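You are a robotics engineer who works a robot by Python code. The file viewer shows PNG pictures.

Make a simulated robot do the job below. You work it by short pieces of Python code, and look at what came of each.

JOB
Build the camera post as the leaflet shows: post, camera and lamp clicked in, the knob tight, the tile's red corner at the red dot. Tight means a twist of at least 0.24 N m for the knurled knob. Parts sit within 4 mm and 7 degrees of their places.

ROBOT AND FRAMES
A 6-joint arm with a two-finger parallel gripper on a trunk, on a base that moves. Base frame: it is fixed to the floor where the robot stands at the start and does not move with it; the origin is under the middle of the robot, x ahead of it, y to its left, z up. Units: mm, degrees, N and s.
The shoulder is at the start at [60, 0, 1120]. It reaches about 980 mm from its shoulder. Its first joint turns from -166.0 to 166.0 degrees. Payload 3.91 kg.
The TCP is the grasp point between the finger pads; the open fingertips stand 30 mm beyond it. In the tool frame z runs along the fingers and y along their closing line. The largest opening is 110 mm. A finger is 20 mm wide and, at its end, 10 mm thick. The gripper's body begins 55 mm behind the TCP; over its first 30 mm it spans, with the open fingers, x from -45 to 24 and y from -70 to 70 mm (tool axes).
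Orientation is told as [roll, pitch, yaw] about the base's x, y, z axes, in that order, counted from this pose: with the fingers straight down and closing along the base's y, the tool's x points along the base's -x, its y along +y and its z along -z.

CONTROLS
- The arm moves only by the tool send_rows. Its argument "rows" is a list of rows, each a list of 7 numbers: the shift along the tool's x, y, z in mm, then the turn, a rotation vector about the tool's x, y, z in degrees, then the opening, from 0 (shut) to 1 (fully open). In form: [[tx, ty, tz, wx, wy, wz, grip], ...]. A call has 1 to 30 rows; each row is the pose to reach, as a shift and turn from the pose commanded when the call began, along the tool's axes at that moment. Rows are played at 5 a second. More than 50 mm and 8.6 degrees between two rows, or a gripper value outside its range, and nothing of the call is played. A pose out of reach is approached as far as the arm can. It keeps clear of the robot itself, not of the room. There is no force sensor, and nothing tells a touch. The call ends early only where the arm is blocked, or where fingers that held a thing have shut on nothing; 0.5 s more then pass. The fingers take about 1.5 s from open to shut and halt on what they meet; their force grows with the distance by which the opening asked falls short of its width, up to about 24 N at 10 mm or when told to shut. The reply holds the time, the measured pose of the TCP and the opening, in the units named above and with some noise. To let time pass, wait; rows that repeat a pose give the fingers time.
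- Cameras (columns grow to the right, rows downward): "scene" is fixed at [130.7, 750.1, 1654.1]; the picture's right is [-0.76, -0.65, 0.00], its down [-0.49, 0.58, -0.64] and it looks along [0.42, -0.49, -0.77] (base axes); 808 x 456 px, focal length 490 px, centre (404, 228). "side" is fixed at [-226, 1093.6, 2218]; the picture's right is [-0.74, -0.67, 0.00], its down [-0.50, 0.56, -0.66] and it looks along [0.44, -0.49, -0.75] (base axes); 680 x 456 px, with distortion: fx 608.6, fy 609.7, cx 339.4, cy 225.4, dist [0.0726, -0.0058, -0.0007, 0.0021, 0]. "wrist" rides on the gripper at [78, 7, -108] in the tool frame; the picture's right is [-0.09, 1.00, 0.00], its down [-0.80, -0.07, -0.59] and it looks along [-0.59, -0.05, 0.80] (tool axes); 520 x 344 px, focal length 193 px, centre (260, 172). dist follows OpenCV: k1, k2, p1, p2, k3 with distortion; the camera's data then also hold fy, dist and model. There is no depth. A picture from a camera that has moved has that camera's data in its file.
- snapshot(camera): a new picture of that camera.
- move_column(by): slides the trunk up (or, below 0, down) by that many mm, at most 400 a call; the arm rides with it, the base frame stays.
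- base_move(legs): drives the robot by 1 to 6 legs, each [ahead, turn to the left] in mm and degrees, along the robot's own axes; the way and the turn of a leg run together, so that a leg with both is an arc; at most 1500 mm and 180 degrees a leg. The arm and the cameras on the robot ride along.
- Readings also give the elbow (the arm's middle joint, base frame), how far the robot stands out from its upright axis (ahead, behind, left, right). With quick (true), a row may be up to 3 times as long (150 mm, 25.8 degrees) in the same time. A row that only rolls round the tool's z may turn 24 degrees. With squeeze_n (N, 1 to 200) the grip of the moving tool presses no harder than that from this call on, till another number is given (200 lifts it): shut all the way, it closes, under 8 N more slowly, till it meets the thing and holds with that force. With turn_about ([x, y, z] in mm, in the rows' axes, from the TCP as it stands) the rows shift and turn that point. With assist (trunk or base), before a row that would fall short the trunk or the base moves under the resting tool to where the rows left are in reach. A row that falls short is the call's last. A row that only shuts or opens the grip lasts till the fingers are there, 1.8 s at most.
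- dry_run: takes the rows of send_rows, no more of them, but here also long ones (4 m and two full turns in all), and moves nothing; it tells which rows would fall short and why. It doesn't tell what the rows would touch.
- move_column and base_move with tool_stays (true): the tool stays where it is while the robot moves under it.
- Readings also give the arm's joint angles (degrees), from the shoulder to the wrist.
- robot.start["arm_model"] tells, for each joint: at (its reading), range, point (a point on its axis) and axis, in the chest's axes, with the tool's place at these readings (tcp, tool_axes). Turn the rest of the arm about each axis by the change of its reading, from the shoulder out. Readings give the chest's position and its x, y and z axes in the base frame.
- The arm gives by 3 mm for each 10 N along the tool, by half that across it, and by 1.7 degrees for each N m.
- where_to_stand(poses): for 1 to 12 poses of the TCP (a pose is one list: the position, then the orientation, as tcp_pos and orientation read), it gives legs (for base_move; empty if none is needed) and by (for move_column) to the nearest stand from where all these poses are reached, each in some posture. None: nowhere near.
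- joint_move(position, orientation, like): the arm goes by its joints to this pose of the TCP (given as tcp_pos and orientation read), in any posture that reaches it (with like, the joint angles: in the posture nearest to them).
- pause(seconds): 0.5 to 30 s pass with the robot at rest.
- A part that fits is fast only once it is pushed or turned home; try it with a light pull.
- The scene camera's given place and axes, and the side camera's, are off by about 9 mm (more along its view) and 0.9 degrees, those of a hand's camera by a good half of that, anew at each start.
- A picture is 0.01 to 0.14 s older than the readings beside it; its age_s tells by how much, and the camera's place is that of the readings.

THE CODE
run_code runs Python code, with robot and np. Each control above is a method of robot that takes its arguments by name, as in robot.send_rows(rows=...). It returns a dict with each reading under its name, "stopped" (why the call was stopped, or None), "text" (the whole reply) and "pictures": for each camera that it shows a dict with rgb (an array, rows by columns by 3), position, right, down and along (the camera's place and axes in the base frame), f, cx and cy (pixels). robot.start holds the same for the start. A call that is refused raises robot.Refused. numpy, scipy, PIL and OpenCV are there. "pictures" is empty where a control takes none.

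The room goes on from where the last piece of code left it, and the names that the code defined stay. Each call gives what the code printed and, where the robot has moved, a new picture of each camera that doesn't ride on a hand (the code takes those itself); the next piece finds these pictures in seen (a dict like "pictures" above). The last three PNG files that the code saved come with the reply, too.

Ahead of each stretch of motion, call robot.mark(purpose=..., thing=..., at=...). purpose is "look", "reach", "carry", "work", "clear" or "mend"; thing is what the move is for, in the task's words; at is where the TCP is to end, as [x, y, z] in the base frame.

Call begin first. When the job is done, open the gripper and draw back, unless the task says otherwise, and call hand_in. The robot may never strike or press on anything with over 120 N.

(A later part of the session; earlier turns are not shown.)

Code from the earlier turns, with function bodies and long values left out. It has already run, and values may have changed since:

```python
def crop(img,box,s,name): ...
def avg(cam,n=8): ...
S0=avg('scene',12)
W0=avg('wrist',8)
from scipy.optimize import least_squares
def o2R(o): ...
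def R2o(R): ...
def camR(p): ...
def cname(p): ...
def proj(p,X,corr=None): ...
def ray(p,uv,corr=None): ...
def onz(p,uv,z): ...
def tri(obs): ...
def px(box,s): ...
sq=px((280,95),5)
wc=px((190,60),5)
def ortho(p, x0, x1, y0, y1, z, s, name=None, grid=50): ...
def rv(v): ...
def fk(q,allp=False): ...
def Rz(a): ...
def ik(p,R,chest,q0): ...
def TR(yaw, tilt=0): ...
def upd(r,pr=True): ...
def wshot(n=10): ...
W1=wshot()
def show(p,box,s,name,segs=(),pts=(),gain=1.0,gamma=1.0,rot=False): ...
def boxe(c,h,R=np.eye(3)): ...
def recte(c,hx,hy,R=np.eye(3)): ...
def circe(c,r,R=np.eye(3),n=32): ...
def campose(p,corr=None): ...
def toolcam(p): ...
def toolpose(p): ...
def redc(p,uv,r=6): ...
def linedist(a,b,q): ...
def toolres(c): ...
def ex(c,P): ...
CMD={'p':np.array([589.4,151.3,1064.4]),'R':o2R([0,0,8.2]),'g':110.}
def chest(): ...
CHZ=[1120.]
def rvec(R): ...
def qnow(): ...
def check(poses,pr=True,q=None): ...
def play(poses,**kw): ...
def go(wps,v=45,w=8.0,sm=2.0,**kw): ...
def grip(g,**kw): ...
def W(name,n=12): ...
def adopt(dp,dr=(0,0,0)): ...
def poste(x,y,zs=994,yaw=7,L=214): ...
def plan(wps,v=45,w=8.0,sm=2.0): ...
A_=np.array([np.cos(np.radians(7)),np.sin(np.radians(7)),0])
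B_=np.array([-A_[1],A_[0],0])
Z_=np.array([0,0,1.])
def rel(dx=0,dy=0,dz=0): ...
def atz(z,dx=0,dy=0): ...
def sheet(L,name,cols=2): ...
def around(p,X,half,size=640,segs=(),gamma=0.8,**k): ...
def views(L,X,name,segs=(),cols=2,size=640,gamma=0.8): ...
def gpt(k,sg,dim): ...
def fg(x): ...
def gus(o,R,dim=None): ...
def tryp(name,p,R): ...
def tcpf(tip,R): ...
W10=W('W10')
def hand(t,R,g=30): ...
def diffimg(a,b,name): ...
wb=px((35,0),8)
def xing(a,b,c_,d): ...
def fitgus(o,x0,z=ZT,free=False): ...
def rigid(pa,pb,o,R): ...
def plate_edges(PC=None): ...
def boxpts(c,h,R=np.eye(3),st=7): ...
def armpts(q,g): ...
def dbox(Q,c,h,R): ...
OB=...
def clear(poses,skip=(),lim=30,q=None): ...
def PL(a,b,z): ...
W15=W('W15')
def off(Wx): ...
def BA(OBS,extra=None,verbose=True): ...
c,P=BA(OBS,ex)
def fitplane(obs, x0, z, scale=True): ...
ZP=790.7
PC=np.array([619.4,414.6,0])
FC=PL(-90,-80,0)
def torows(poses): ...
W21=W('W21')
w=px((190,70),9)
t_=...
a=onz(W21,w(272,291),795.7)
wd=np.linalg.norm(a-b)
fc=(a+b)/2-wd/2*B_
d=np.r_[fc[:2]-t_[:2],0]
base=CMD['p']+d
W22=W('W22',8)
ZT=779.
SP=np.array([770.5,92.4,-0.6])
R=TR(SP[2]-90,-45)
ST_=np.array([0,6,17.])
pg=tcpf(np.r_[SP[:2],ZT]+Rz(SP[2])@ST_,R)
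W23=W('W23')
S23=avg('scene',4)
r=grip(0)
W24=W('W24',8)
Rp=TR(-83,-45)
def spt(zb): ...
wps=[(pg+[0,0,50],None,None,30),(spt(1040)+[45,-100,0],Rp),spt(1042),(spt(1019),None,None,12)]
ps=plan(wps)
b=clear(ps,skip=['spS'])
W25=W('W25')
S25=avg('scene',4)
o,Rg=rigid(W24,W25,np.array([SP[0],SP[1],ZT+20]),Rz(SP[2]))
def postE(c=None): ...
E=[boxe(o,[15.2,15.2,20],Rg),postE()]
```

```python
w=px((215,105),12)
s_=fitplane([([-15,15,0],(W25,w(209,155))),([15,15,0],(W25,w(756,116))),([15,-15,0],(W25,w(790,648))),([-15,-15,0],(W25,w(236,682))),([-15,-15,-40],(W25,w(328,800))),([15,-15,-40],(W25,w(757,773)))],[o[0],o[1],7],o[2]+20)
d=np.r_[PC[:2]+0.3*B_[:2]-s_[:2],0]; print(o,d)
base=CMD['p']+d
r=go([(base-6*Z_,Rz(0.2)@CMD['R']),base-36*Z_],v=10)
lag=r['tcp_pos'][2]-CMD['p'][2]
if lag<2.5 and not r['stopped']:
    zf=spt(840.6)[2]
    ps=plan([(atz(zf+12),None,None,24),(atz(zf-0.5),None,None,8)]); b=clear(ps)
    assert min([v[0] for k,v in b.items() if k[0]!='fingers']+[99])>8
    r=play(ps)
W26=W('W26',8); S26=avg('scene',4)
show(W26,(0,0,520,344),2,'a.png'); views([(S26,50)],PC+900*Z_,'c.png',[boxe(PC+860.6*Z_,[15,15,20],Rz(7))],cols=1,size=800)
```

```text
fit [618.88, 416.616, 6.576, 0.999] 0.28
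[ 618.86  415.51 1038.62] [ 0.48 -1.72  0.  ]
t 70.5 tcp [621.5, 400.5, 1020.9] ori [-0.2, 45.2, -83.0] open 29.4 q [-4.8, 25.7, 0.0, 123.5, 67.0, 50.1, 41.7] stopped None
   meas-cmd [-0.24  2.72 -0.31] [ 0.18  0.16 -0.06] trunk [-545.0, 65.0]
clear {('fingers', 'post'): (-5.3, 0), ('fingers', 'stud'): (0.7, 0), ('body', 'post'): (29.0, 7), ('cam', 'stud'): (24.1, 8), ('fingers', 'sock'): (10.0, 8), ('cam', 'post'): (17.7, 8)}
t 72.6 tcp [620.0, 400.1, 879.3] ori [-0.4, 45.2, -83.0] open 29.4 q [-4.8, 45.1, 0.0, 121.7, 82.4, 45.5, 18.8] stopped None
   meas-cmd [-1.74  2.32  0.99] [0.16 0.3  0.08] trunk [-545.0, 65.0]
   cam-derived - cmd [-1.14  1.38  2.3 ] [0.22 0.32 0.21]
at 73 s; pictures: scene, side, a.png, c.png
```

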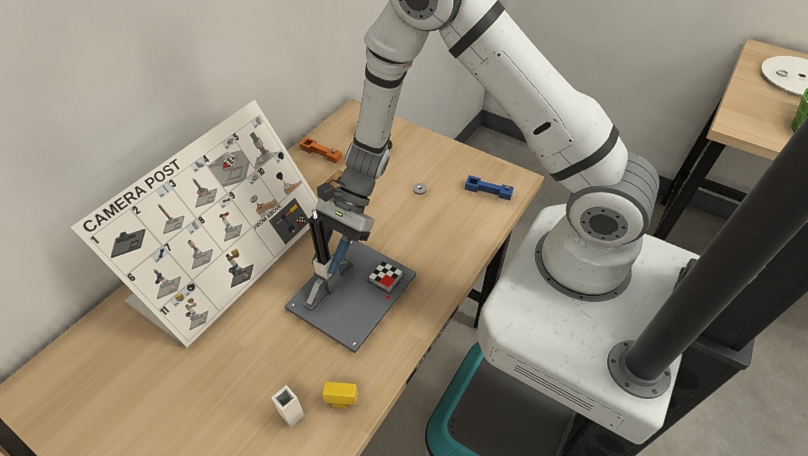

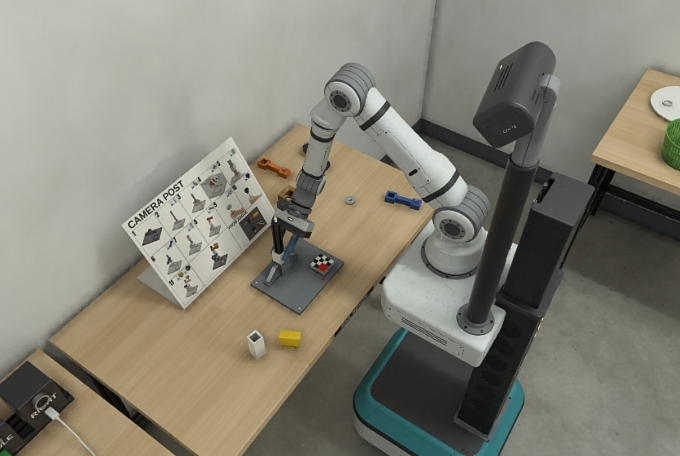

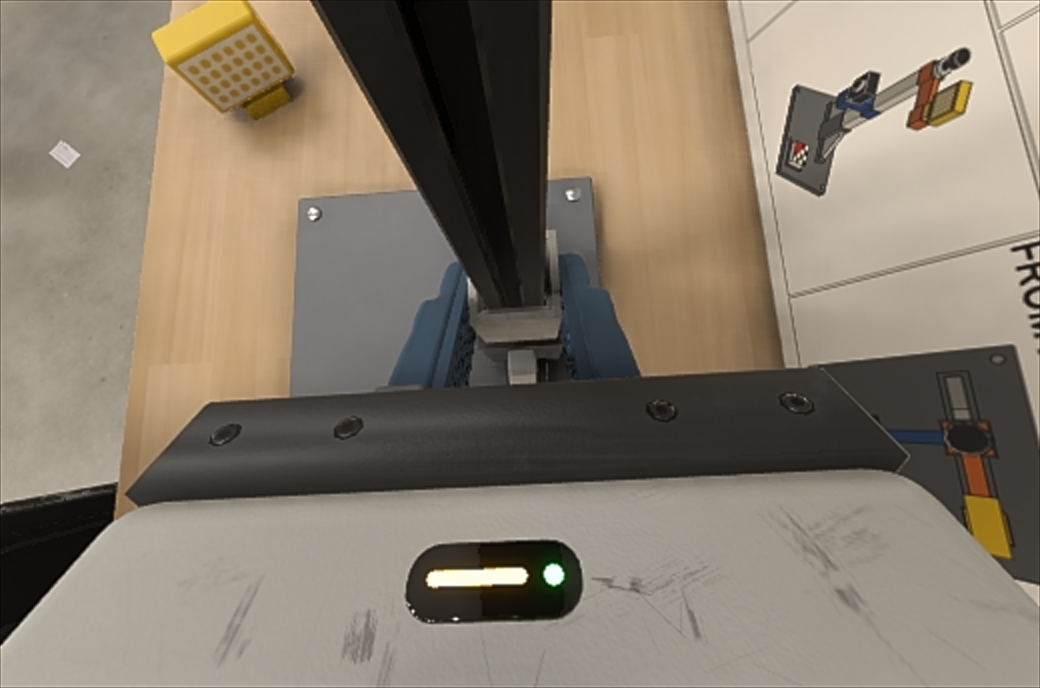

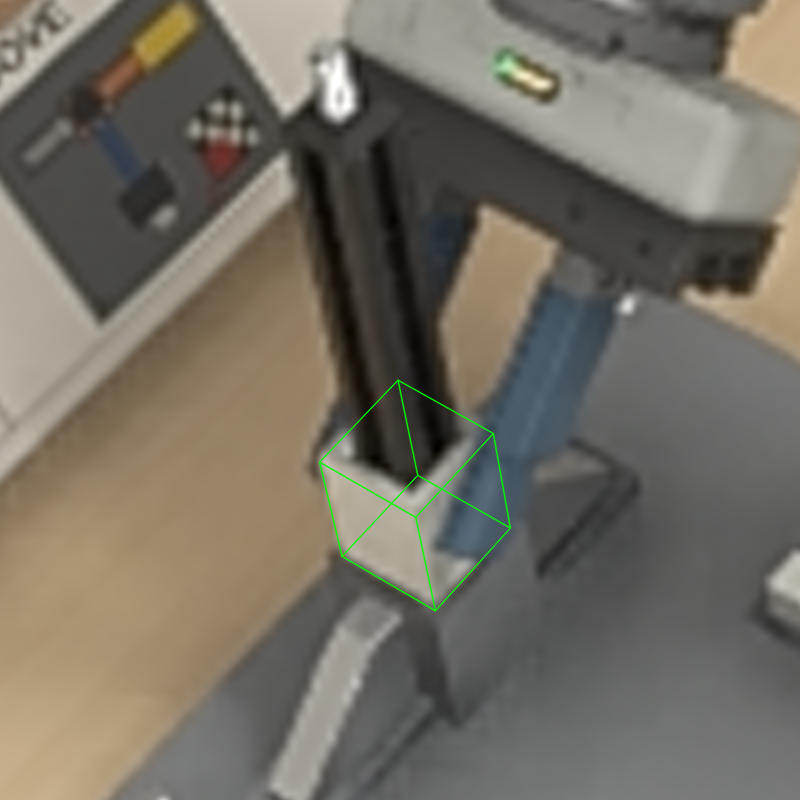

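```python
zt=801.
for n,uv in dict(e1=wb(166,5),e2=wb(366,105),e3=wb(279,327),e4=wb(77,220),b1=wb(353,167),b2=wb(305,268),b3=wb(738,375),b4=wb(694,470)).items():
    X=onz(W10,uv,zt); print(n,Rz(19.5).T@(X-P['bluehole']))
for n,uv in dict(p1=wb(266,143),p2=wb(238,217)).items(): print(n,Rz(19.5).T@(onz(W10,uv,zt)-P['bluehole']))
print('pegtop',Rz(19.5).T@(tri([(W10,wb(126,100)),(W0,wc(358,267)),(S0,sq(1136,458))])-P['bluehole']))
t0,R0_=toolpose(W0)
for uv in [(500+258/7,545/7),(500+280/7,435/7)]:
    t,d=ray(S0,uv); t=R0_.T@(t-t0); d=R0_.T@d; print('bulge',t+d*(-45-t[0])/d[0])
BL=np.array([563.9,-28.1,19.5])
for th,s in((8,52),(12,46),(15,41)):
    R=TR(BL[2],th); pg=tcpf(np.r_[BL[:2],ZT]+Rz(BL[2])@np.array([-s,0,6]),R)
    wps=[(PL(0,-62,900),None,44,25),(PL(0,-200,930),TR(-50,-25),40),(pg+[15,60,95],TR(5,3),36),(pg+[0,0,38],R,34,25)]
    ps=plan(wps+[(pg,R,32,15)]); check(ps); clear(ps)
```

```text
e1 [-97.88  12.9   -0.07]
e2 [-70.76  13.52  -0.07]
e3 [-69.75 -14.63  -0.07]
e4 [-97.71 -14.67  -0.07]
b1 [-69.22   6.34  -0.07]
b2 [-69.7   -6.93  -0.07]
b3 [-16.34   5.94  -0.07]
b4 [-16.42  -6.45  -0.07]
p1 [-80.1    4.03  -0.07]
p2 [-79.69  -5.3   -0.07]
pegtop [-85.35  -0.64   9.15]
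bulge [-45.    12.06 -55.61]
bulge [-45.    14.75 -90.2 ]
rows 23 ok False err 0.0 min [  -4.   26.  116.    5.    6. -178.] max [ 47.  45. 141. 120.  48.  29.] end [  47.   43.  137.  120.    8. -178.]
clear {('fingers', 'post'): (-4.7, 0), ('fingers', 'sock'): (12.2, 0), ('cam', 'post'): (21.0, 0), ('cam', 'stud'): (27.2, 0), ('fingers', 'table'): (3.6, 22)}
rows 23 ok False err 0.0 min [  -4.   26.  116.    5.    7. -183.] max [ 48.  45. 141. 123.  48.  29.] end [  48.   43.  137.  123.   12. -183.]
clear {('fingers', 'post'): (-4.7, 0), ('fingers', 'sock'): (12.2, 0), ('cam', 'post'): (21.0, 0), ('cam', 'stud'): (27.2, 0), ('fingers', 'table'): (2.9, 22)}
rows 23 ok False err 0.0 min [  -4.   26.  116.    5.    7. -185.] max [ 50.  45. 141. 124.  48.  29.] end [  50.   44.  138.  124.   16. -185.]
clear {('fingers', 'post'): (-4.7, 0), ('fingers', 'sock'): (12.2, 0), ('cam', 'post'): (21.0, 0), ('cam', 'stud'): (27.2, 0), ('fingers', 'table'): (2.4, 22)}
at 73 s; pictures: none, as the robot has not moved
```

```python
BL=np.array([563.9,-28.2,19.9]); BT=np.array([-40,0,8.]); th=20
R=TR(BL[2],th); pg=tcpf(np.r_[BL[:2],ZT]+Rz(BL[2])@BT,R)
Rp=TR(7,th)
def blt(zb): return tcpf(PC+zb*Z_+Rz(7)@BT,Rp)
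CMD['g']=44
wps=[(PL(0,-62,900),None,44,25),(PL(0,-200,935),TR(-50,-25),40),(pg+[15,70,135],TR(0,6),36),(pg+[0,0,118],R,34,25)]
ps=plan(wps); check(ps); clear(ps)
q=qnow()
for p_,R_,g_ in ps: q,e=ik(p_,R_,chest(),q); print(q.round())
sv=dict(CMD); CHZ[0]=1040; CMD.update(p=pg+[0,0,38],R=R)
ps2=plan([pg,pg+[0,0,50],(blt(1040)+[0,-110,0],Rp),blt(1042),blt(881)]); check(ps2,q=q); clear(ps2,q=q)
for p_,R_,g_ in ps2: q,e=ik(p_,R_,chest(),q); print(q.round())
CMD.update(sv); CHZ[0]=1120; CMD['g']=0
print(robot.dry_run(rows=torows(ps))['text'])
```

```text
rows 20 ok True err 0.0 min [  -4.   18.  116.    6.   12. -134.] max [ 52.  45. 143.  82.  49.  30.] end [  52.   23.  142.   72.   19. -134.]
clear {('fingers', 'post'): (11.3, 0), ('fingers', 'sock'): (12.6, 0), ('cam', 'post'): (20.9, 0), ('cam', 'stud'): (27.1, 0)}
[ -4.  45. 122.  82.  45.  19.]
[ -2.  44. 122.  79.  46.  20.]
[  1.  42. 122.  74.  46.  21.]
[  3.  41. 121.  65.  47.  24.]
[  5.  39. 119.  54.  47.  27.]
[  6.  38. 118.  44.  48.  29.]
[  8.  37. 116.  35.  49.  30.]
[  9.  35. 116.  27.  49.  28.]
[ 10.  33. 118.  22.  46.  25.]
[ 12.  31. 122.  18.  42.  19.]
[ 15.  28. 126.  14.  38.  13.]
[ 17.  26. 129.  11.  33.   6.]
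[ 20.  23. 133.   8.  29.  -1.]
[ 24.  21. 137.   6.  23. -10.]
[ 29.  19. 140.   7.  18. -22.]
[ 34.  18. 142.  16.  14. -43.]
[ 40.  19. 143.  40.  12. -79.]
[  46.   21.  143.   63.   14. -113.]
[  51.   22.  142.   71.   18. -129.]
[  52.   23.  142.   72.   19. -134.]
rows 20 ok False err 0.0 min [ -33.   -9.  125.  -40.   17. -142.] max [ 52.  26. 149.  79.  40.  71.] end [-33.  17. 133. -40.  17.  71.]
clear {('fingers', 'table'): (27.5, 1), ('fingers', 'post'): (23.2, 17), ('body', 'post'): (18.9, 19), ('body', 'stud'): (24.5, 18)}
[  52.   25.  142.   77.   18. -140.]
[  52.   26.  142.   79.   18. -142.]
[  51.   22.  143.   73.   18. -134.]
[  47.   16.  145.   65.   19. -120.]
[  41.   10.  147.   59.   18. -106.]
[ 34.   5. 148.  49.  17. -88.]
[ 26.   0. 149.  37.  18. -66.]
[ 17.  -4. 148.  23.  19. -43.]
[  9.  -7. 146.  11.  22. -23.]
[  1.  -9. 143.   3.  26.  -5.]
[ -7.  -9. 139.  -4.  30.   9.]
[-14.  -9. 135.  -8.  35.  20.]
[-20.  -7. 131. -12.  38.  29.]
[-26.  -4. 127. -14.  40.  37.]
[-31.  -1. 125. -17.  40.  43.]
[-33.   3. 126. -19.  36.  48.]
[-33.   7. 129. -23.  29.  53.]
[-33.  12. 131. -30.  23.  60.]
[-33.  16. 133. -37.  19.  68.]
[-33.  17. 133. -40.  17.  71.]
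every row is in reach
at 73 s; pictures: scene, side
```

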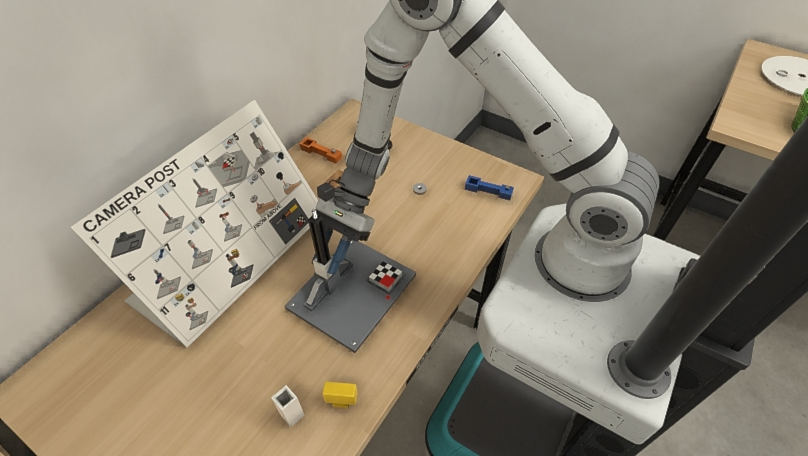

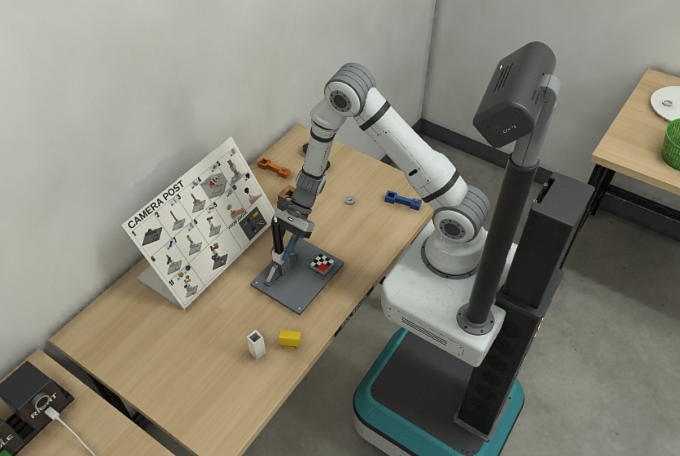

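```python
robot.mark(purpose='clear',thing='short spacer',at=PL(0,-62,900).tolist())
play([(CMD['p']+0.5*Z_,CMD['R'],44)])
robot.mark(purpose='reach',thing='blue arm',at=pg.tolist())
wps=[(PL(0,-62,900),None,44,25),(PL(0,-200,935),TR(-50,-25),40),(pg+[25,60,135],TR(0,6),36),(pg+[0,0,118],R,34,18)]
r=go(wps)
if not r['stopped']:
    r=upd(robot.move_column(by=-80)); CHZ[0]-=80; CMD['p']=CMD['p']-80*Z_; print(r['text'])
W27=W('W27'); S27=avg('scene',4)
def armE(o,R,L=84): return boxe(o+R@[0,0,11],[16,16,11],R)+boxe(o+R@[-L,0,11],[14,14,11],R)+recte(o+R@[-(L+2)/2,0,22],(L-30)/2,6.3,R)+boxe(o+R@[-L,0,27],[4.7,4.7,5],R)
E=[armE(np.r_[BL[:2],ZT],Rz(BL[2]))]
show(W27,(0,0,520,344),3,'a.png'); show(W27,(200,50,320,170),9,'b.png',E,gamma=0.7)
```

```text
t 73.4 tcp [621.2, 397.6, 878.7] ori [-0.1, 44.8, -82.7] open 44.4 q [-4.7, 44.9, 0.0, 121.9, 82.4, 45.0, 18.6] stopped None
   meas-cmd [-0.54 -0.18 -0.11] [-0.21  0.05  0.17] trunk [-545.0, 65.0]
t 77.9 tcp [516.4, -45.1, 932.4] ori [0.0, -19.8, 19.8] open 35.2 q [52.6, 23.0, 0.0, 141.9, 71.0, 18.9, -132.9] stopped None
   meas-cmd [-0.24  0.21 -0.79] [-0.07  0.19 -0.1 ] trunk [-545.0, 65.0]
t 79.4 tcp [516.8, -46.3, 853.5] ori [0.0, -19.8, 19.8] open 35.2 q [52.6, 22.9, 0.0, 141.9, 71.0, 18.9, -133.0] stopped None
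clock: 79.4
tcp_pos: [516.8, -46.3, 853.5]
orientation: [0.0, -19.8, 19.8]
opening: 35.2
joint angles: [52.6, 22.9, 0.0, 141.9, 71.0, 18.9, -133.0]
elbow: [355.3, 23.8, 1394.6]
trunk travel left (down, up): [-465.0, 145.0]
robot x, y, heading: [159.3, 147.4, 8.2]
stands out: [350.0, 260.0, 263.0, 315.0]
chest position: [160.8, 149.2, 1040.0]
chest axes: [[0.99, 0.1413, -0.0002], [-0.1413, 0.99, 0.0002], [0.0002, -0.0002, 1.0]]
   cam-derived - cmd [-0.91  2.04 -0.23] [-0.08  0.26  0.06]
at 79 s; pictures: scene, side, a.png, b.png
```

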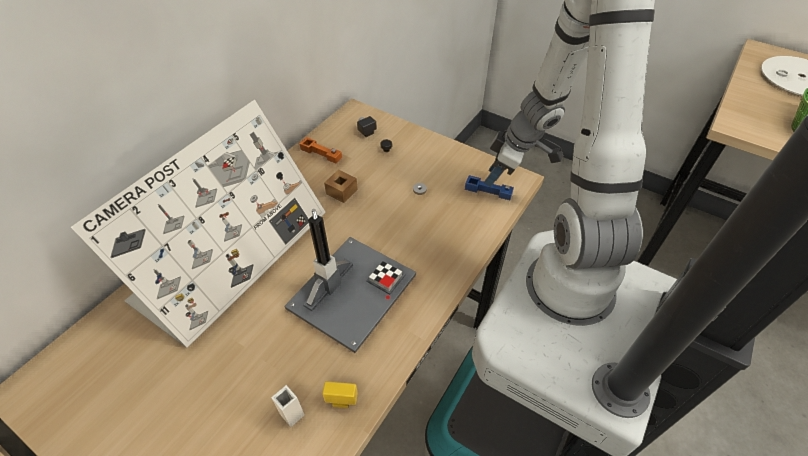

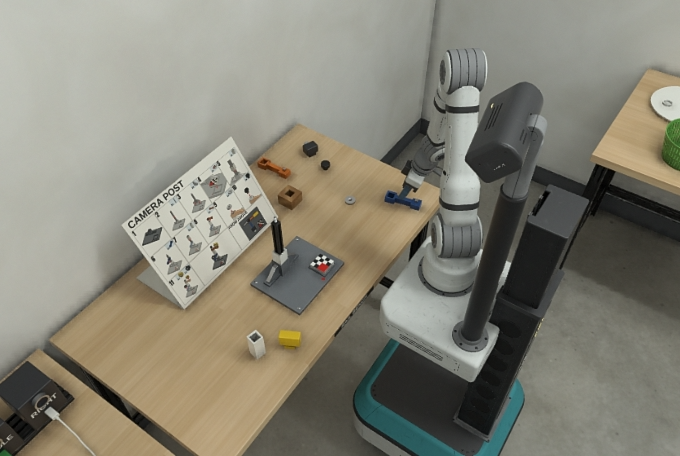

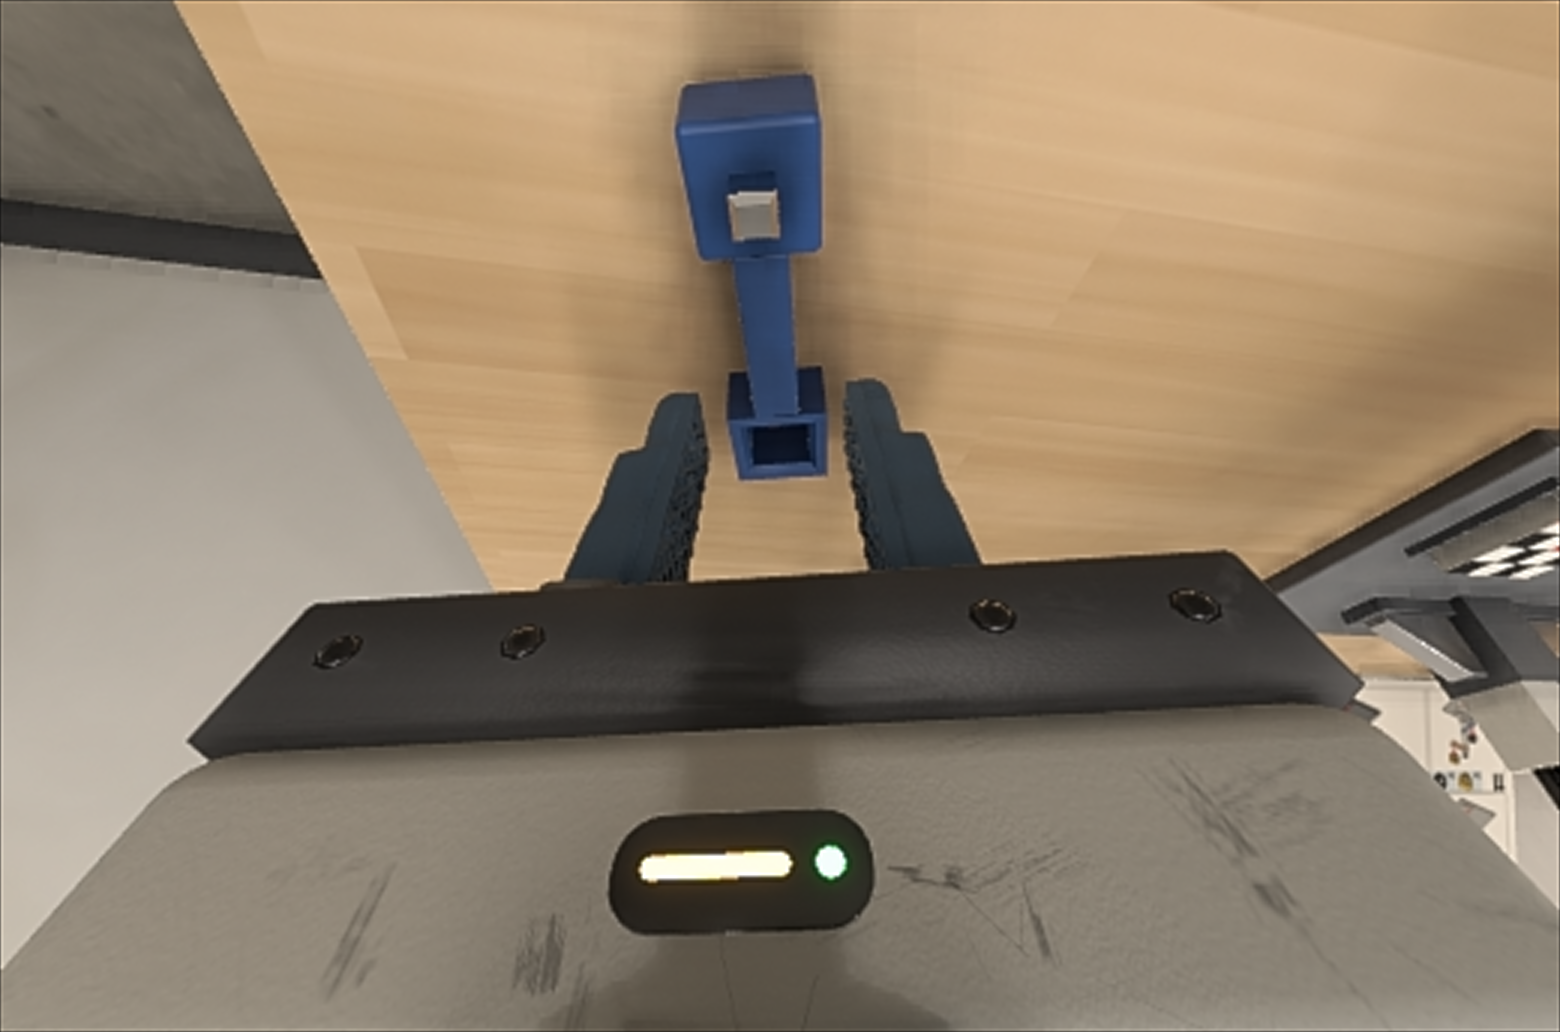

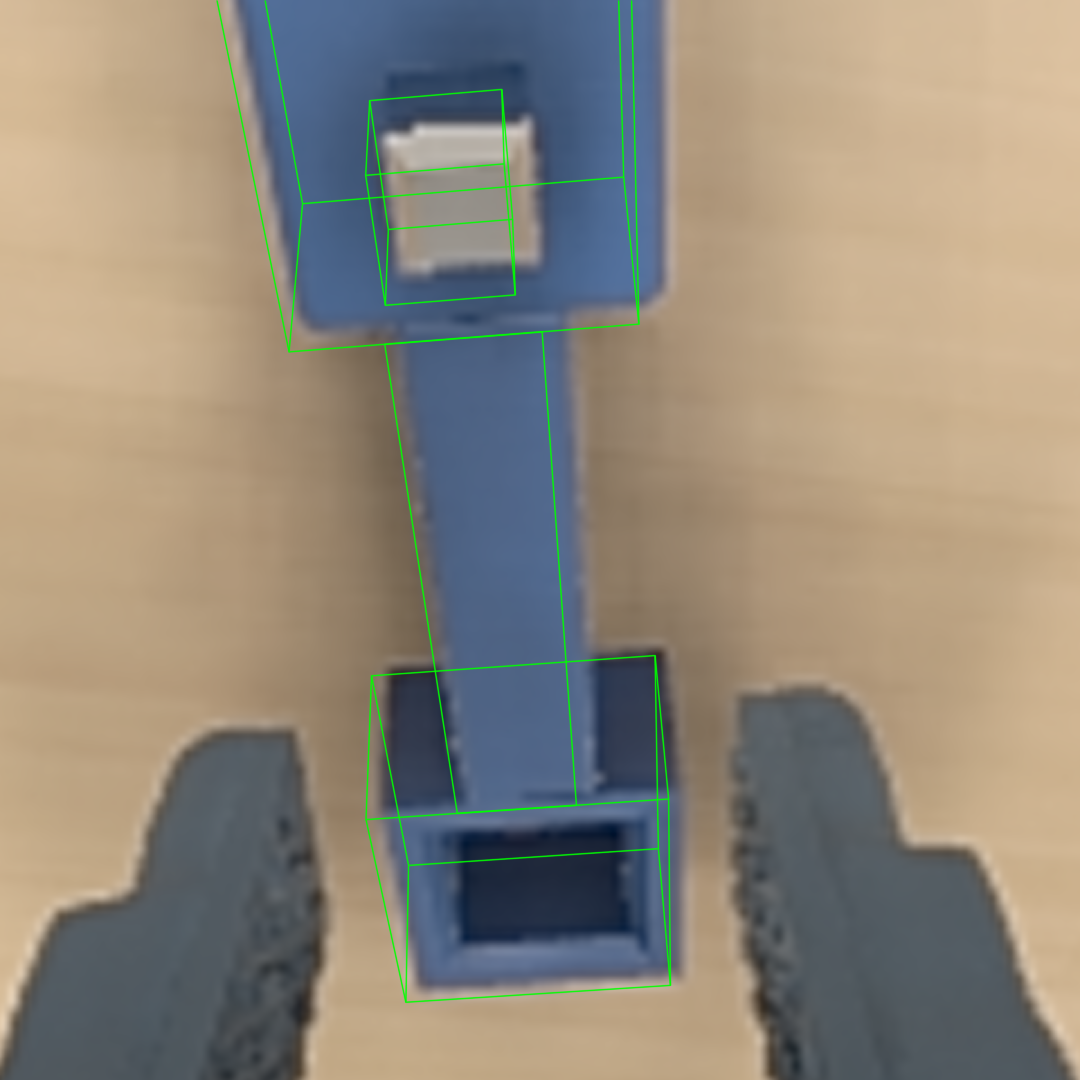

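```python
go([(pg,R,30)],v=16)
r=grip(0); assert 10<r['opening']<15
W28=W('W28',8)
wps=[(pg+[0,0,45],None,None,25),(np.array([590,90,960.]),TR(15,20)),(blt(1040)+[15,-120,0],Rp),blt(1042),(blt(1019),None,None,12)]
ps=plan(wps); assert check(ps); b=clear(ps)
assert min([v[0] for k,v in b.items() if k[0]!='fingers']+[99])>15
robot.mark(purpose='carry',thing='blue arm',at=blt(881).tolist())
play(ps)
W29=W('W29'); S29=avg('scene',4)
def inhand(Wx,pg,Rgr,o,Ro):
    tb,Rb=toolpose(Wx); return tb+Rb@Rgr.T@(o-pg),Rb@Rgr.T@Ro
o,Rg=inhand(W29,pg,R,np.r_[BL[:2],ZT],Rz(BL[2]))
E=[armE(o,Rg),postE()]
show(W29,(0,0,520,344),3,'a.png'); show(W29,(215,105,305,195),12,'b.png',E,gamma=0.7); views([(S29,30)],PC+1020*Z_-20*A_,'c.png',E,cols=1,size=800)
```

```text
t 81.0 tcp [516.3, -46.9, 815.6] ori [0.0, -19.8, 19.8] open 29.4 q [52.7, 29.9, 0.0, 141.5, 90.4, 17.8, -153.5] stopped None
   meas-cmd [-0.34 -1.59  0.41] [-0.07  0.19 -0.1 ] trunk [-465.0, 145.0]
t 81.8 tcp [516.3, -46.9, 816.1] ori [-0.1, -19.9, 19.9] open 13.4 q [52.7, 29.8, 0.0, 141.7, 91.7, 17.8, -154.8] stopped None
   meas-cmd [-0.34 -1.59  0.91] [-0.12  0.06 -0.03] trunk [-465.0, 145.0]
   cam-derived - cmd [-0.6  -1.46  0.29] [-0.15  0.02 -0.11]
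rows 18 ok True err 0.0 min [ -33.   -7.  124.  -18.   18. -151.] max [ 52.  29. 143.  88.  41.  47.] end [-33.   2. 125. -18.  38.  47.]
clear {('fingers', 'table'): (6.9, 0), ('fingers', 'stud'): (27.9, 17)}
t 85.8 tcp [569.5, 408.5, 1054.9] ori [-0.1, -20.0, 7.1] open 13.4 q [-32.7, 1.9, 0.0, 125.0, -18.2, 37.7, 46.8] stopped None
   meas-cmd [-0.01  0.03 -0.29] [-0.09 -0.01  0.07] trunk [-465.0, 145.0]
   cam-derived - cmd [-1.44 -0.42 -0.47] [-0.07 -0.02 -0.02]
at 86 s; pictures: scene, side, a.png, b.png, c.png
```

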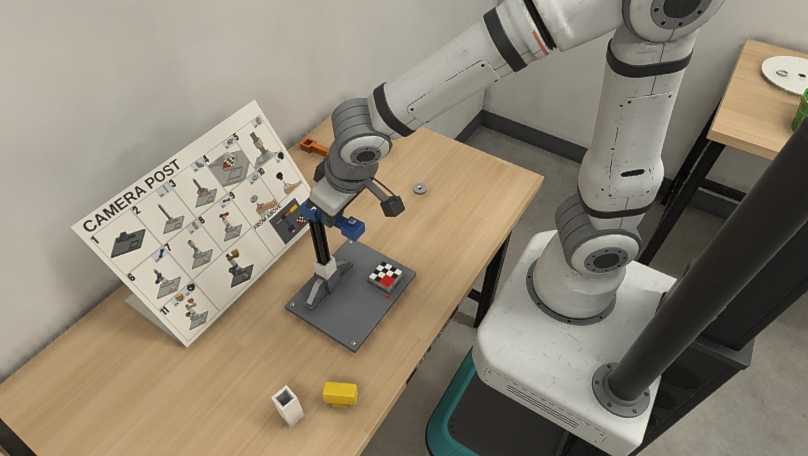

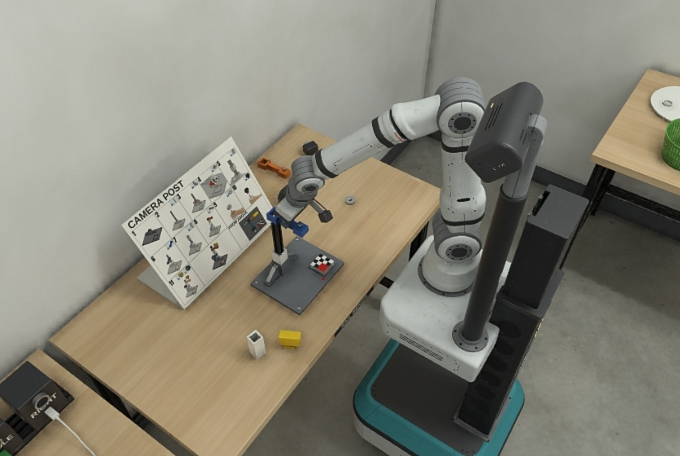

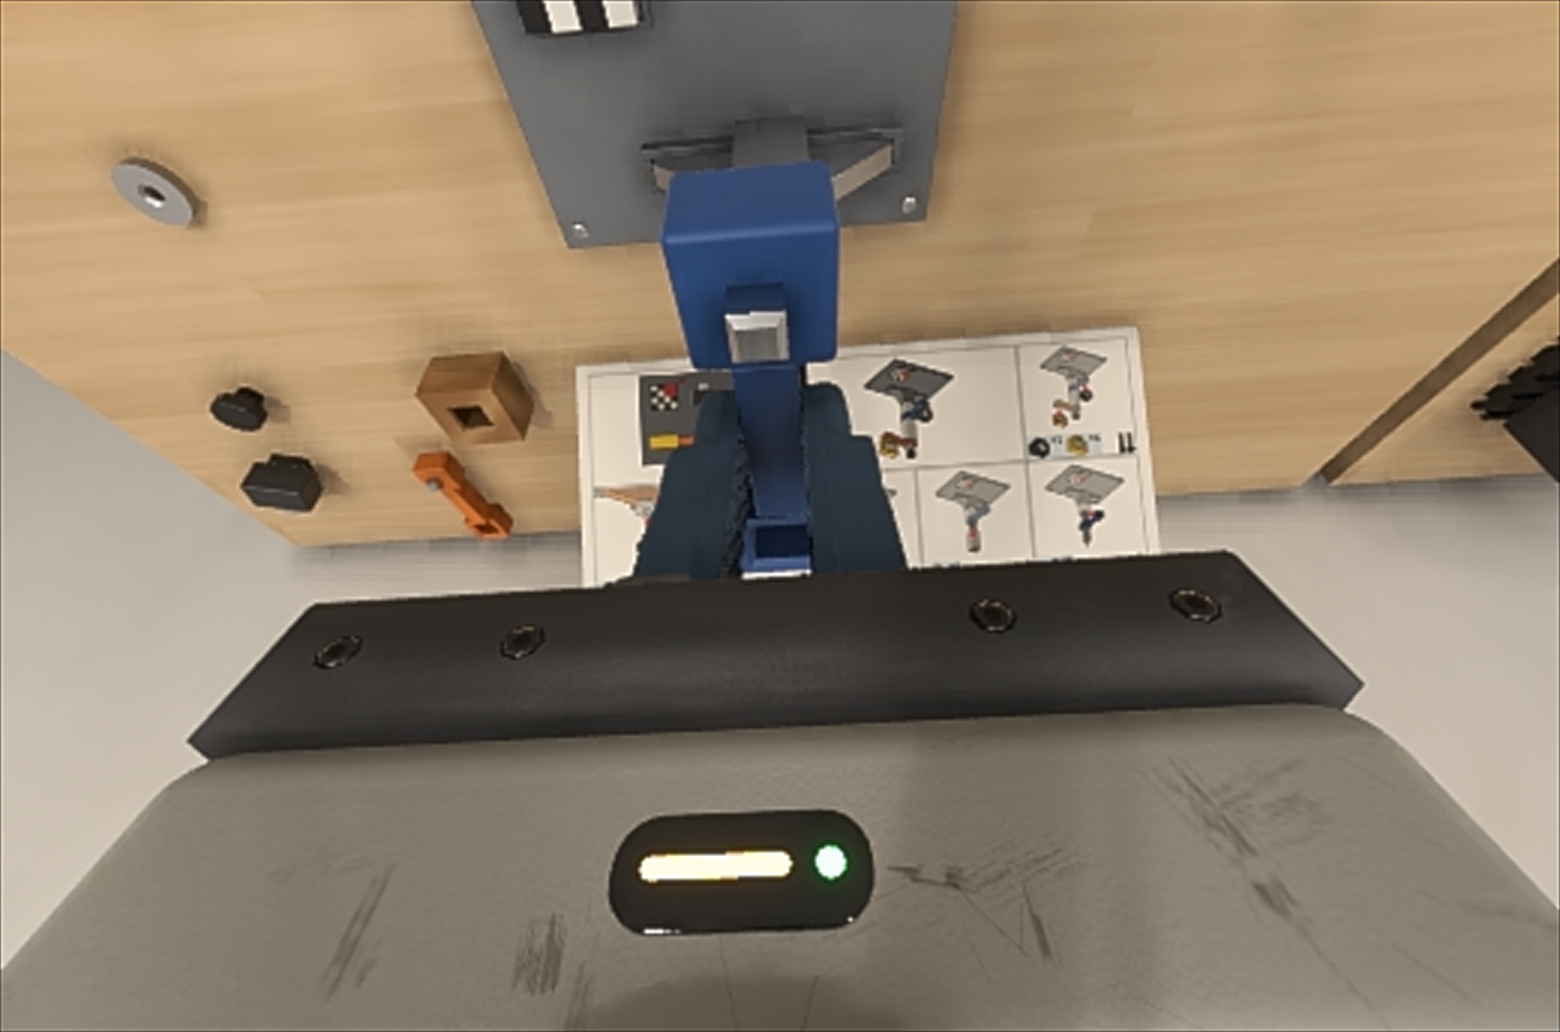

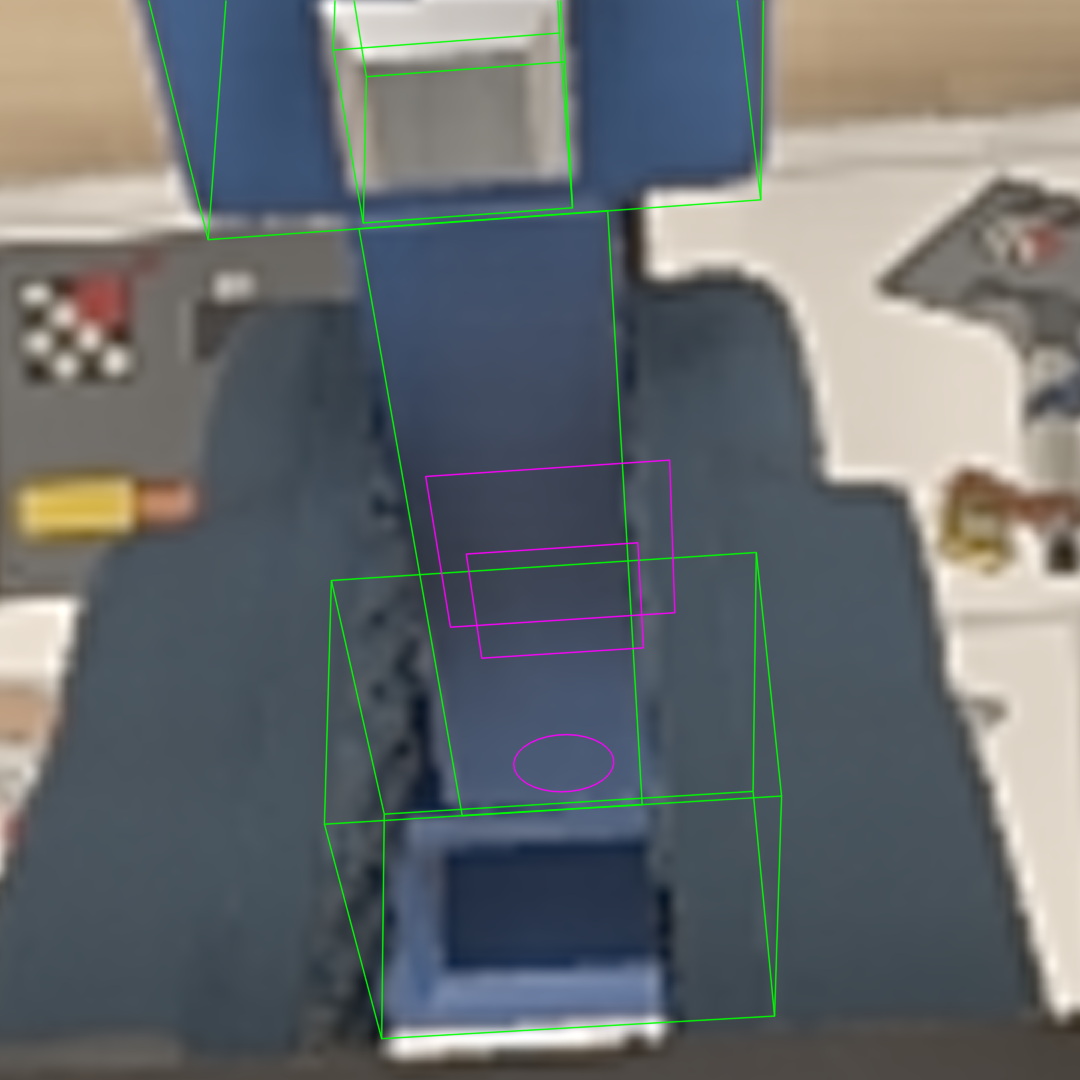

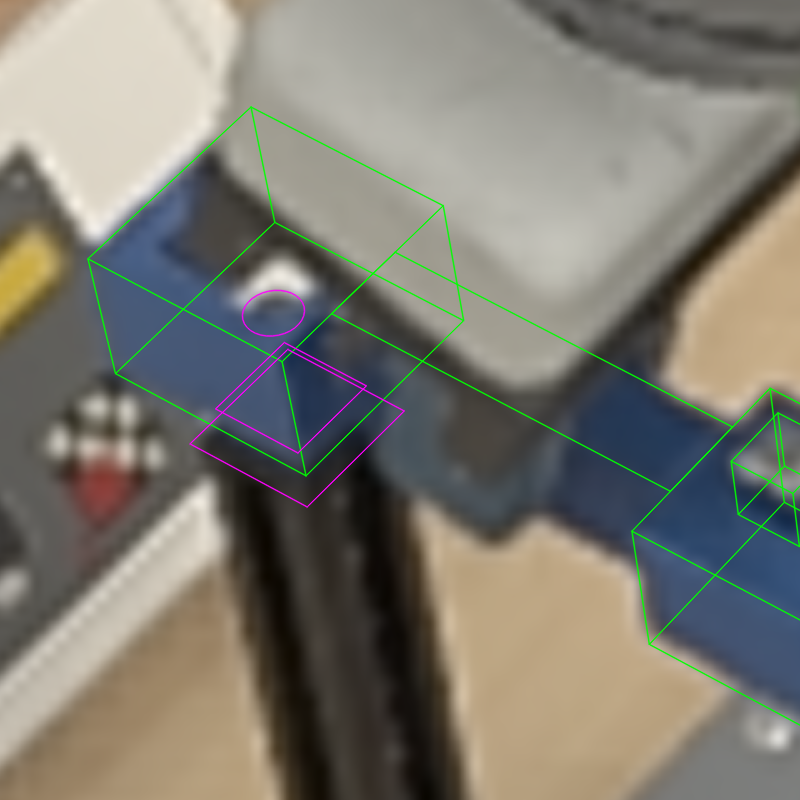

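```python
base=CMD['p']+1.2*A_
r=go([base-6*Z_,base-36*Z_],v=10)
lag=r['tcp_pos'][2]-CMD['p'][2]
Wc=W('W30',4); ch=np.abs(Wc['rgb']-W29['rgb'])[70:118,232:275].mean(); print('change',ch)
if lag<2.5 and not r['stopped'] and ch<9:
    zf=blt(881.2)[2]
    ps=plan([(atz(zf+12),None,None,22),(atz(zf),None,None,8)]); b=clear(ps)
    assert min([v[0] for k,v in b.items() if k[0]!='fingers']+[99])>8
    r=play(ps)
W31=W('W31',8); S31=avg('scene',4)
show(W31,(0,0,520,344),2,'a.png'); views([(S31,50)],PC+900*Z_-30*A_,'c.png',[armE(PC+881*Z_,Rz(7))],cols=1,size=800)
vl=views([(W25,25),(S31,25),(W15,50),(W1,25)],[479,642,830],'b.png',gamma=1)
```

```text
t 87.3 tcp [569.2, 409.0, 1019.1] ori [-0.1, -19.9, 7.1] open 13.4 q [-32.7, 5.2, 0.0, 127.7, -21.0, 32.2, 50.2] stopped None
   meas-cmd [-1.51  0.38 -0.09] [-0.11  0.09  0.07] trunk [-465.0, 145.0]
   cam-derived - cmd [-0.52 -0.01 -0.8 ] [-0.11  0.05  0.03]
change 1.8132536606373815
clear {('fingers', 'post'): (19.7, 4), ('body', 'stud'): (23.6, 4), ('body', 'post'): (17.7, 5)}
t 89.2 tcp [568.9, 409.9, 916.3] ori [-0.1, -19.8, 6.8] open 13.4 q [-32.8, 17.1, 0.0, 133.0, -40.3, 17.3, 71.3] stopped None
   meas-cmd [-1.81  1.28 -1.09] [-0.12  0.19 -0.23] trunk [-465.0, 145.0]
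   cam-derived - cmd [-0.12 -0.34  0.37] [-0.05  0.07 -0.12]
at 89 s; pictures: scene, side, a.png, c.png, b.png
```

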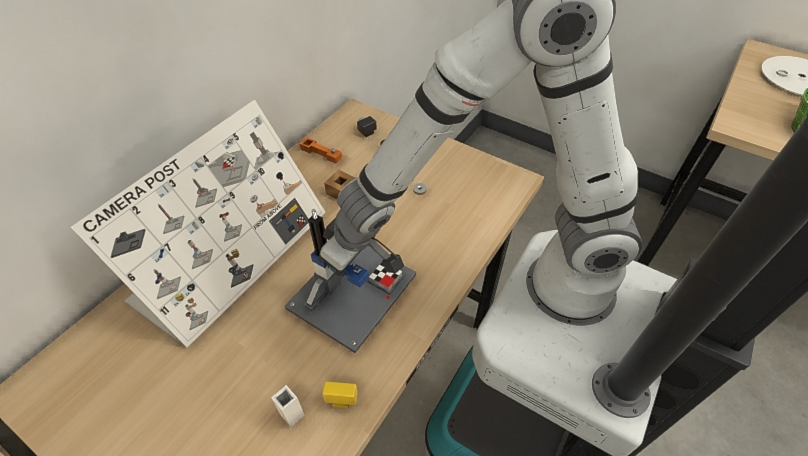

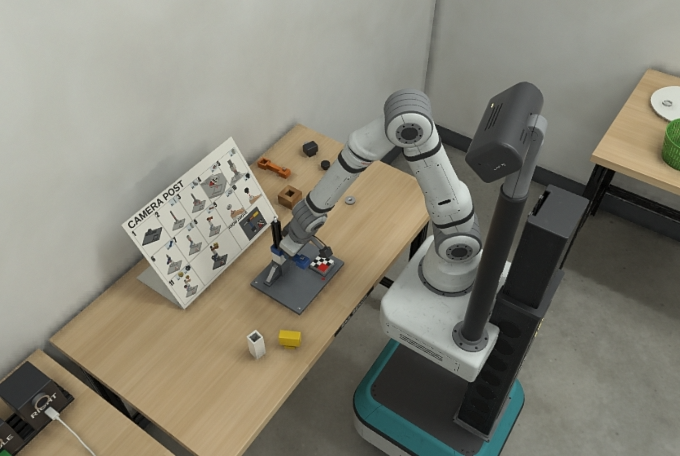

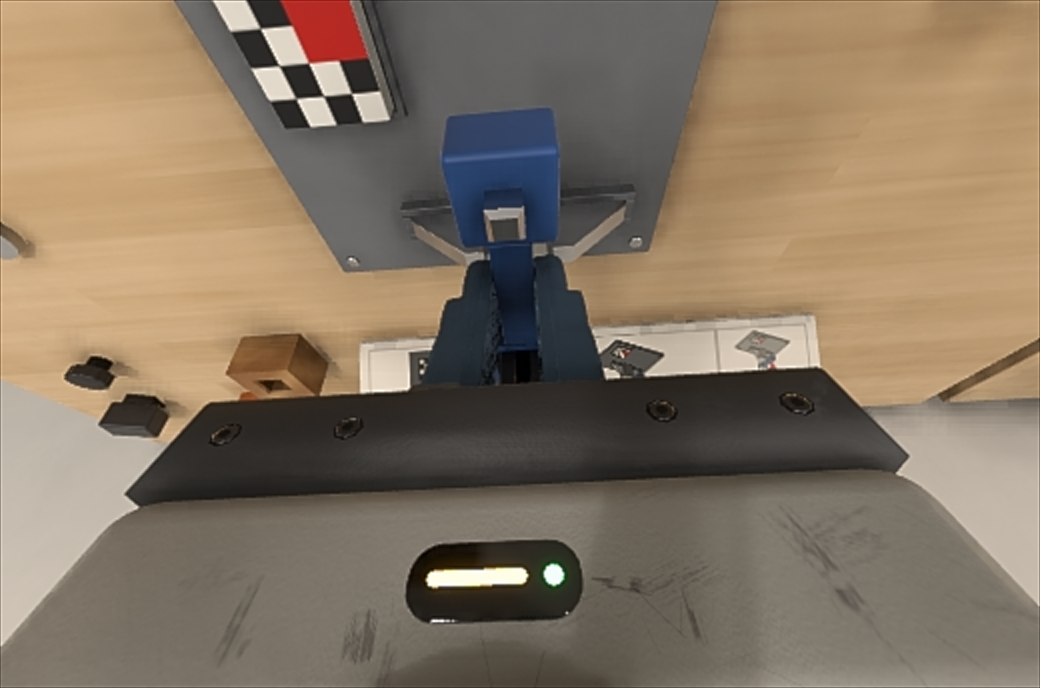

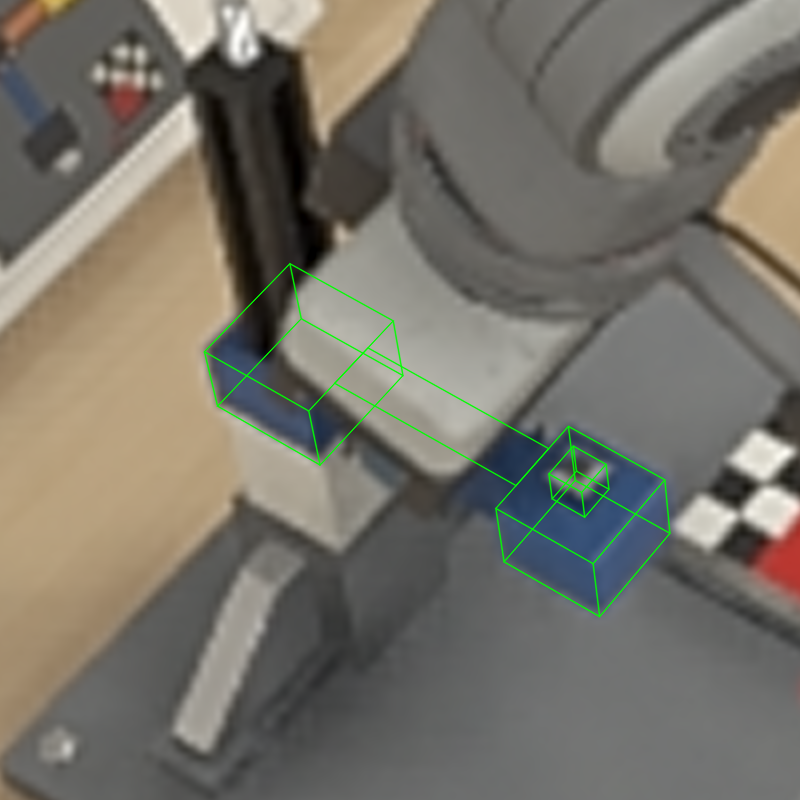

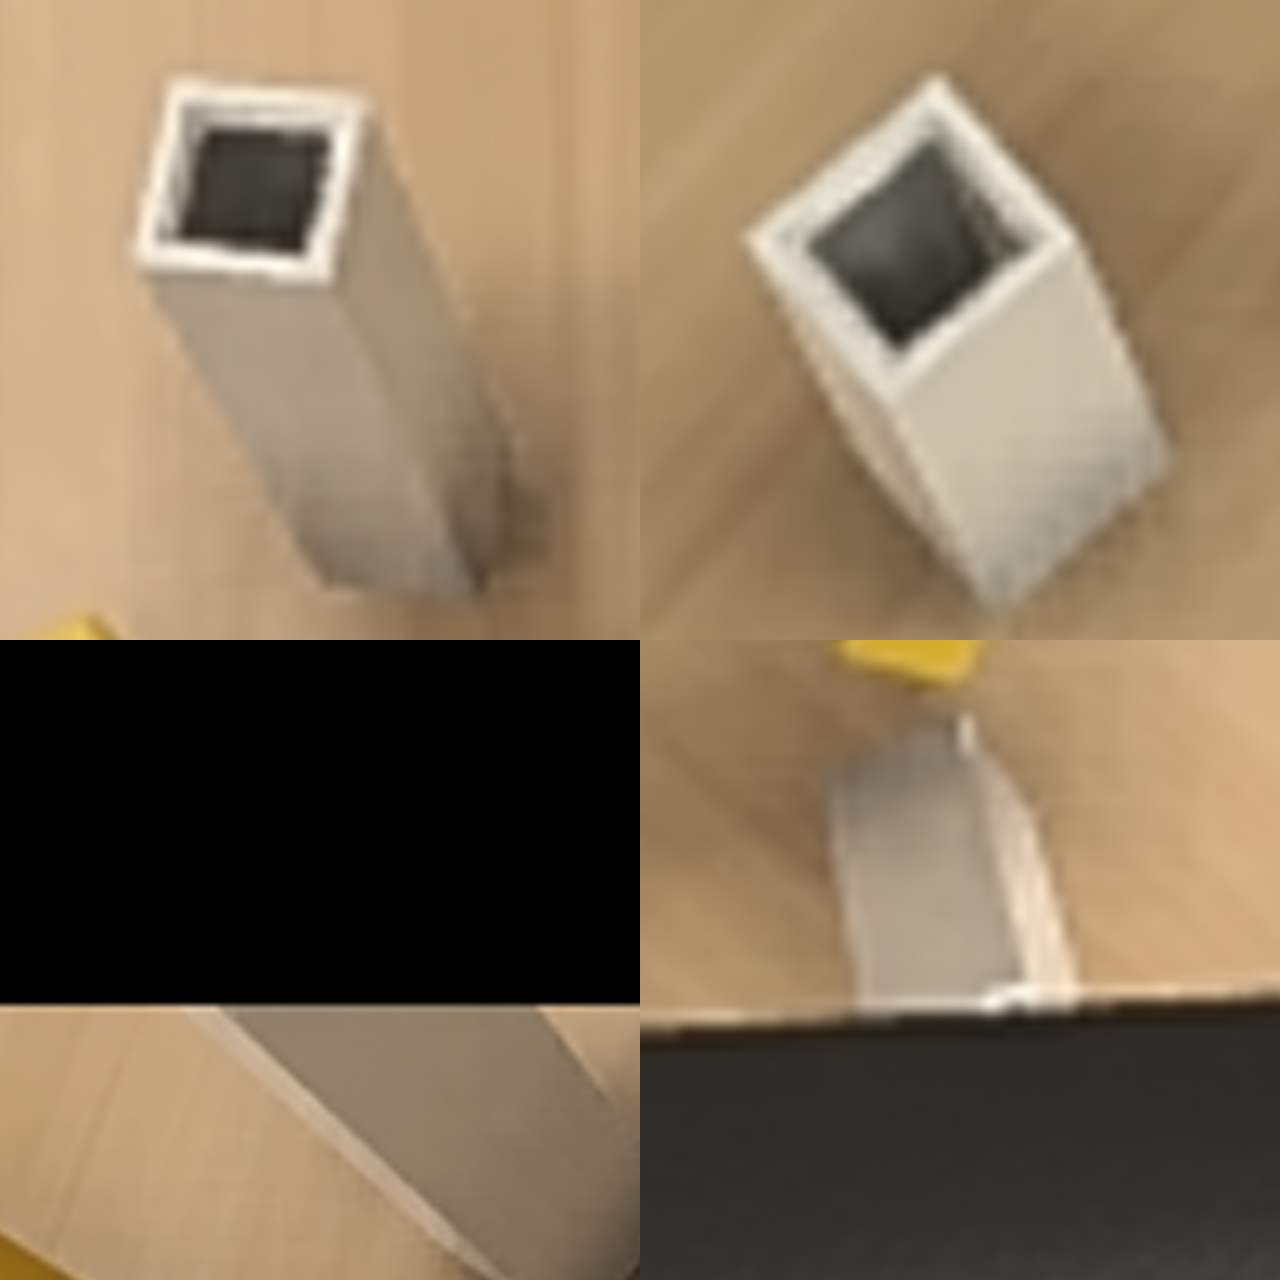

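```python
ob=[([-15,15,1],vl(168,78)),([15,15,1],vl(372,95)),([15,-15,1],vl(330,285)),([-15,-15,1],vl(135,270)),([-15,-15,0],vl(325,585)),([15,-15,0],vl(485,595)),
([15,15,1],vl(743,237)),([15,-15,1],vl(938,72)),([-15,-15,1],vl(1080,238)),([-15,15,1],vl(890,405)),([-15,-15,0],vl(1172,462)),([-15,15,0],vl(998,615))]
s=least_squares(lambda x:np.concatenate([proj(p,np.array([x[0],x[1],ZT])+Rz(x[2])@(np.array(l)*[1,1,x[3]]))-uv for l,(p,uv) in ob]),[479,642,-3,82]); print(s.x,np.std(s.fun)); SL=s.x
OB['blue']=(PL(-41,0,892),[57,16,11],Rz(7)); OB['bluepeg']=(PL(-85,0,908),[5,5,5],Rz(7))
R=TR(SL[2]); pg=np.array([SL[0],SL[1],ZT+SL[3]+2])
wps=[(rel(-14,-1,48),None,30,25),([510,520,960],TR(2,6),44),(pg+[2,-8,62],R,50),(pg+[0,0,42],R,50,20)]
CMD['g']=30; ps=plan(wps); assert check(ps); b=clear(ps)
assert min([v[0] for k,v in b.items() if k[0]!='fingers']+[99])>15
robot.mark(purpose='clear',thing='blue arm',at=rel(-14,-1,48).tolist())
play([(CMD['p'],CMD['R'],30)])
robot.mark(purpose='reach',thing='long spacer',at=pg.tolist())
go(wps)
W32=W('W32'); S32=avg('scene',4)
E=[boxe([SL[0],SL[1],ZT+SL[3]/2],[15,15,SL[3]/2],Rz(SL[2]))]
show(W32,(0,0,520,344),3,'a.png'); show(W32,(200,60,320,180),9,'b.png',E,gamma=1); views([(S32,50)],PC+900*Z_-30*A_,'c.png',[armE(PC+881*Z_,Rz(7),85)],cols=1,size=800)
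```

```text
[479.12 642.2   -4.4   80.93] 0.2954238240234735
rows 11 ok True err 0.0 min [-54.  12. 100. -38.  18.  57.] max [-33.  35. 133.   0.  46.  69.] end [-54.  35. 100.   0.  45.  66.]
clear {('fingers', 'post'): (22.2, 0), ('fingers', 'blue'): (-1.4, 0), ('fingers', 'bluepeg'): (19.3, 3), ('body', 'post'): (19.5, 0), ('body', 'stud'): (27.8, 0), ('fingers', 'spL'): (16.3, 10)}
t 90.0 tcp [571.2, 408.7, 916.0] ori [-0.1, -19.8, 6.8] open 30.5 q [-32.7, 17.1, 0.0, 132.9, -40.2, 17.2, 71.3] stopped None
   meas-cmd [ 0.49  0.08 -1.39] [-0.12  0.19 -0.23] trunk [-465.0, 145.0]
t 92.8 tcp [479.4, 640.7, 902.9] ori [0.0, 0.0, -4.4] open 49.4 q [-53.7, 35.3, 0.0, 100.2, 0.0, 44.6, 66.3] stopped None
   meas-cmd [ 0.28 -1.5  -1.03] [ 0.  0. -0.] trunk [-465.0, 145.0]
   cam-derived - cmd [-0.25 -0.   -0.8 ] [-0.01 -0.02 -0.02]
at 93 s; pictures: scene, side, a.png, b.png, c.png
```

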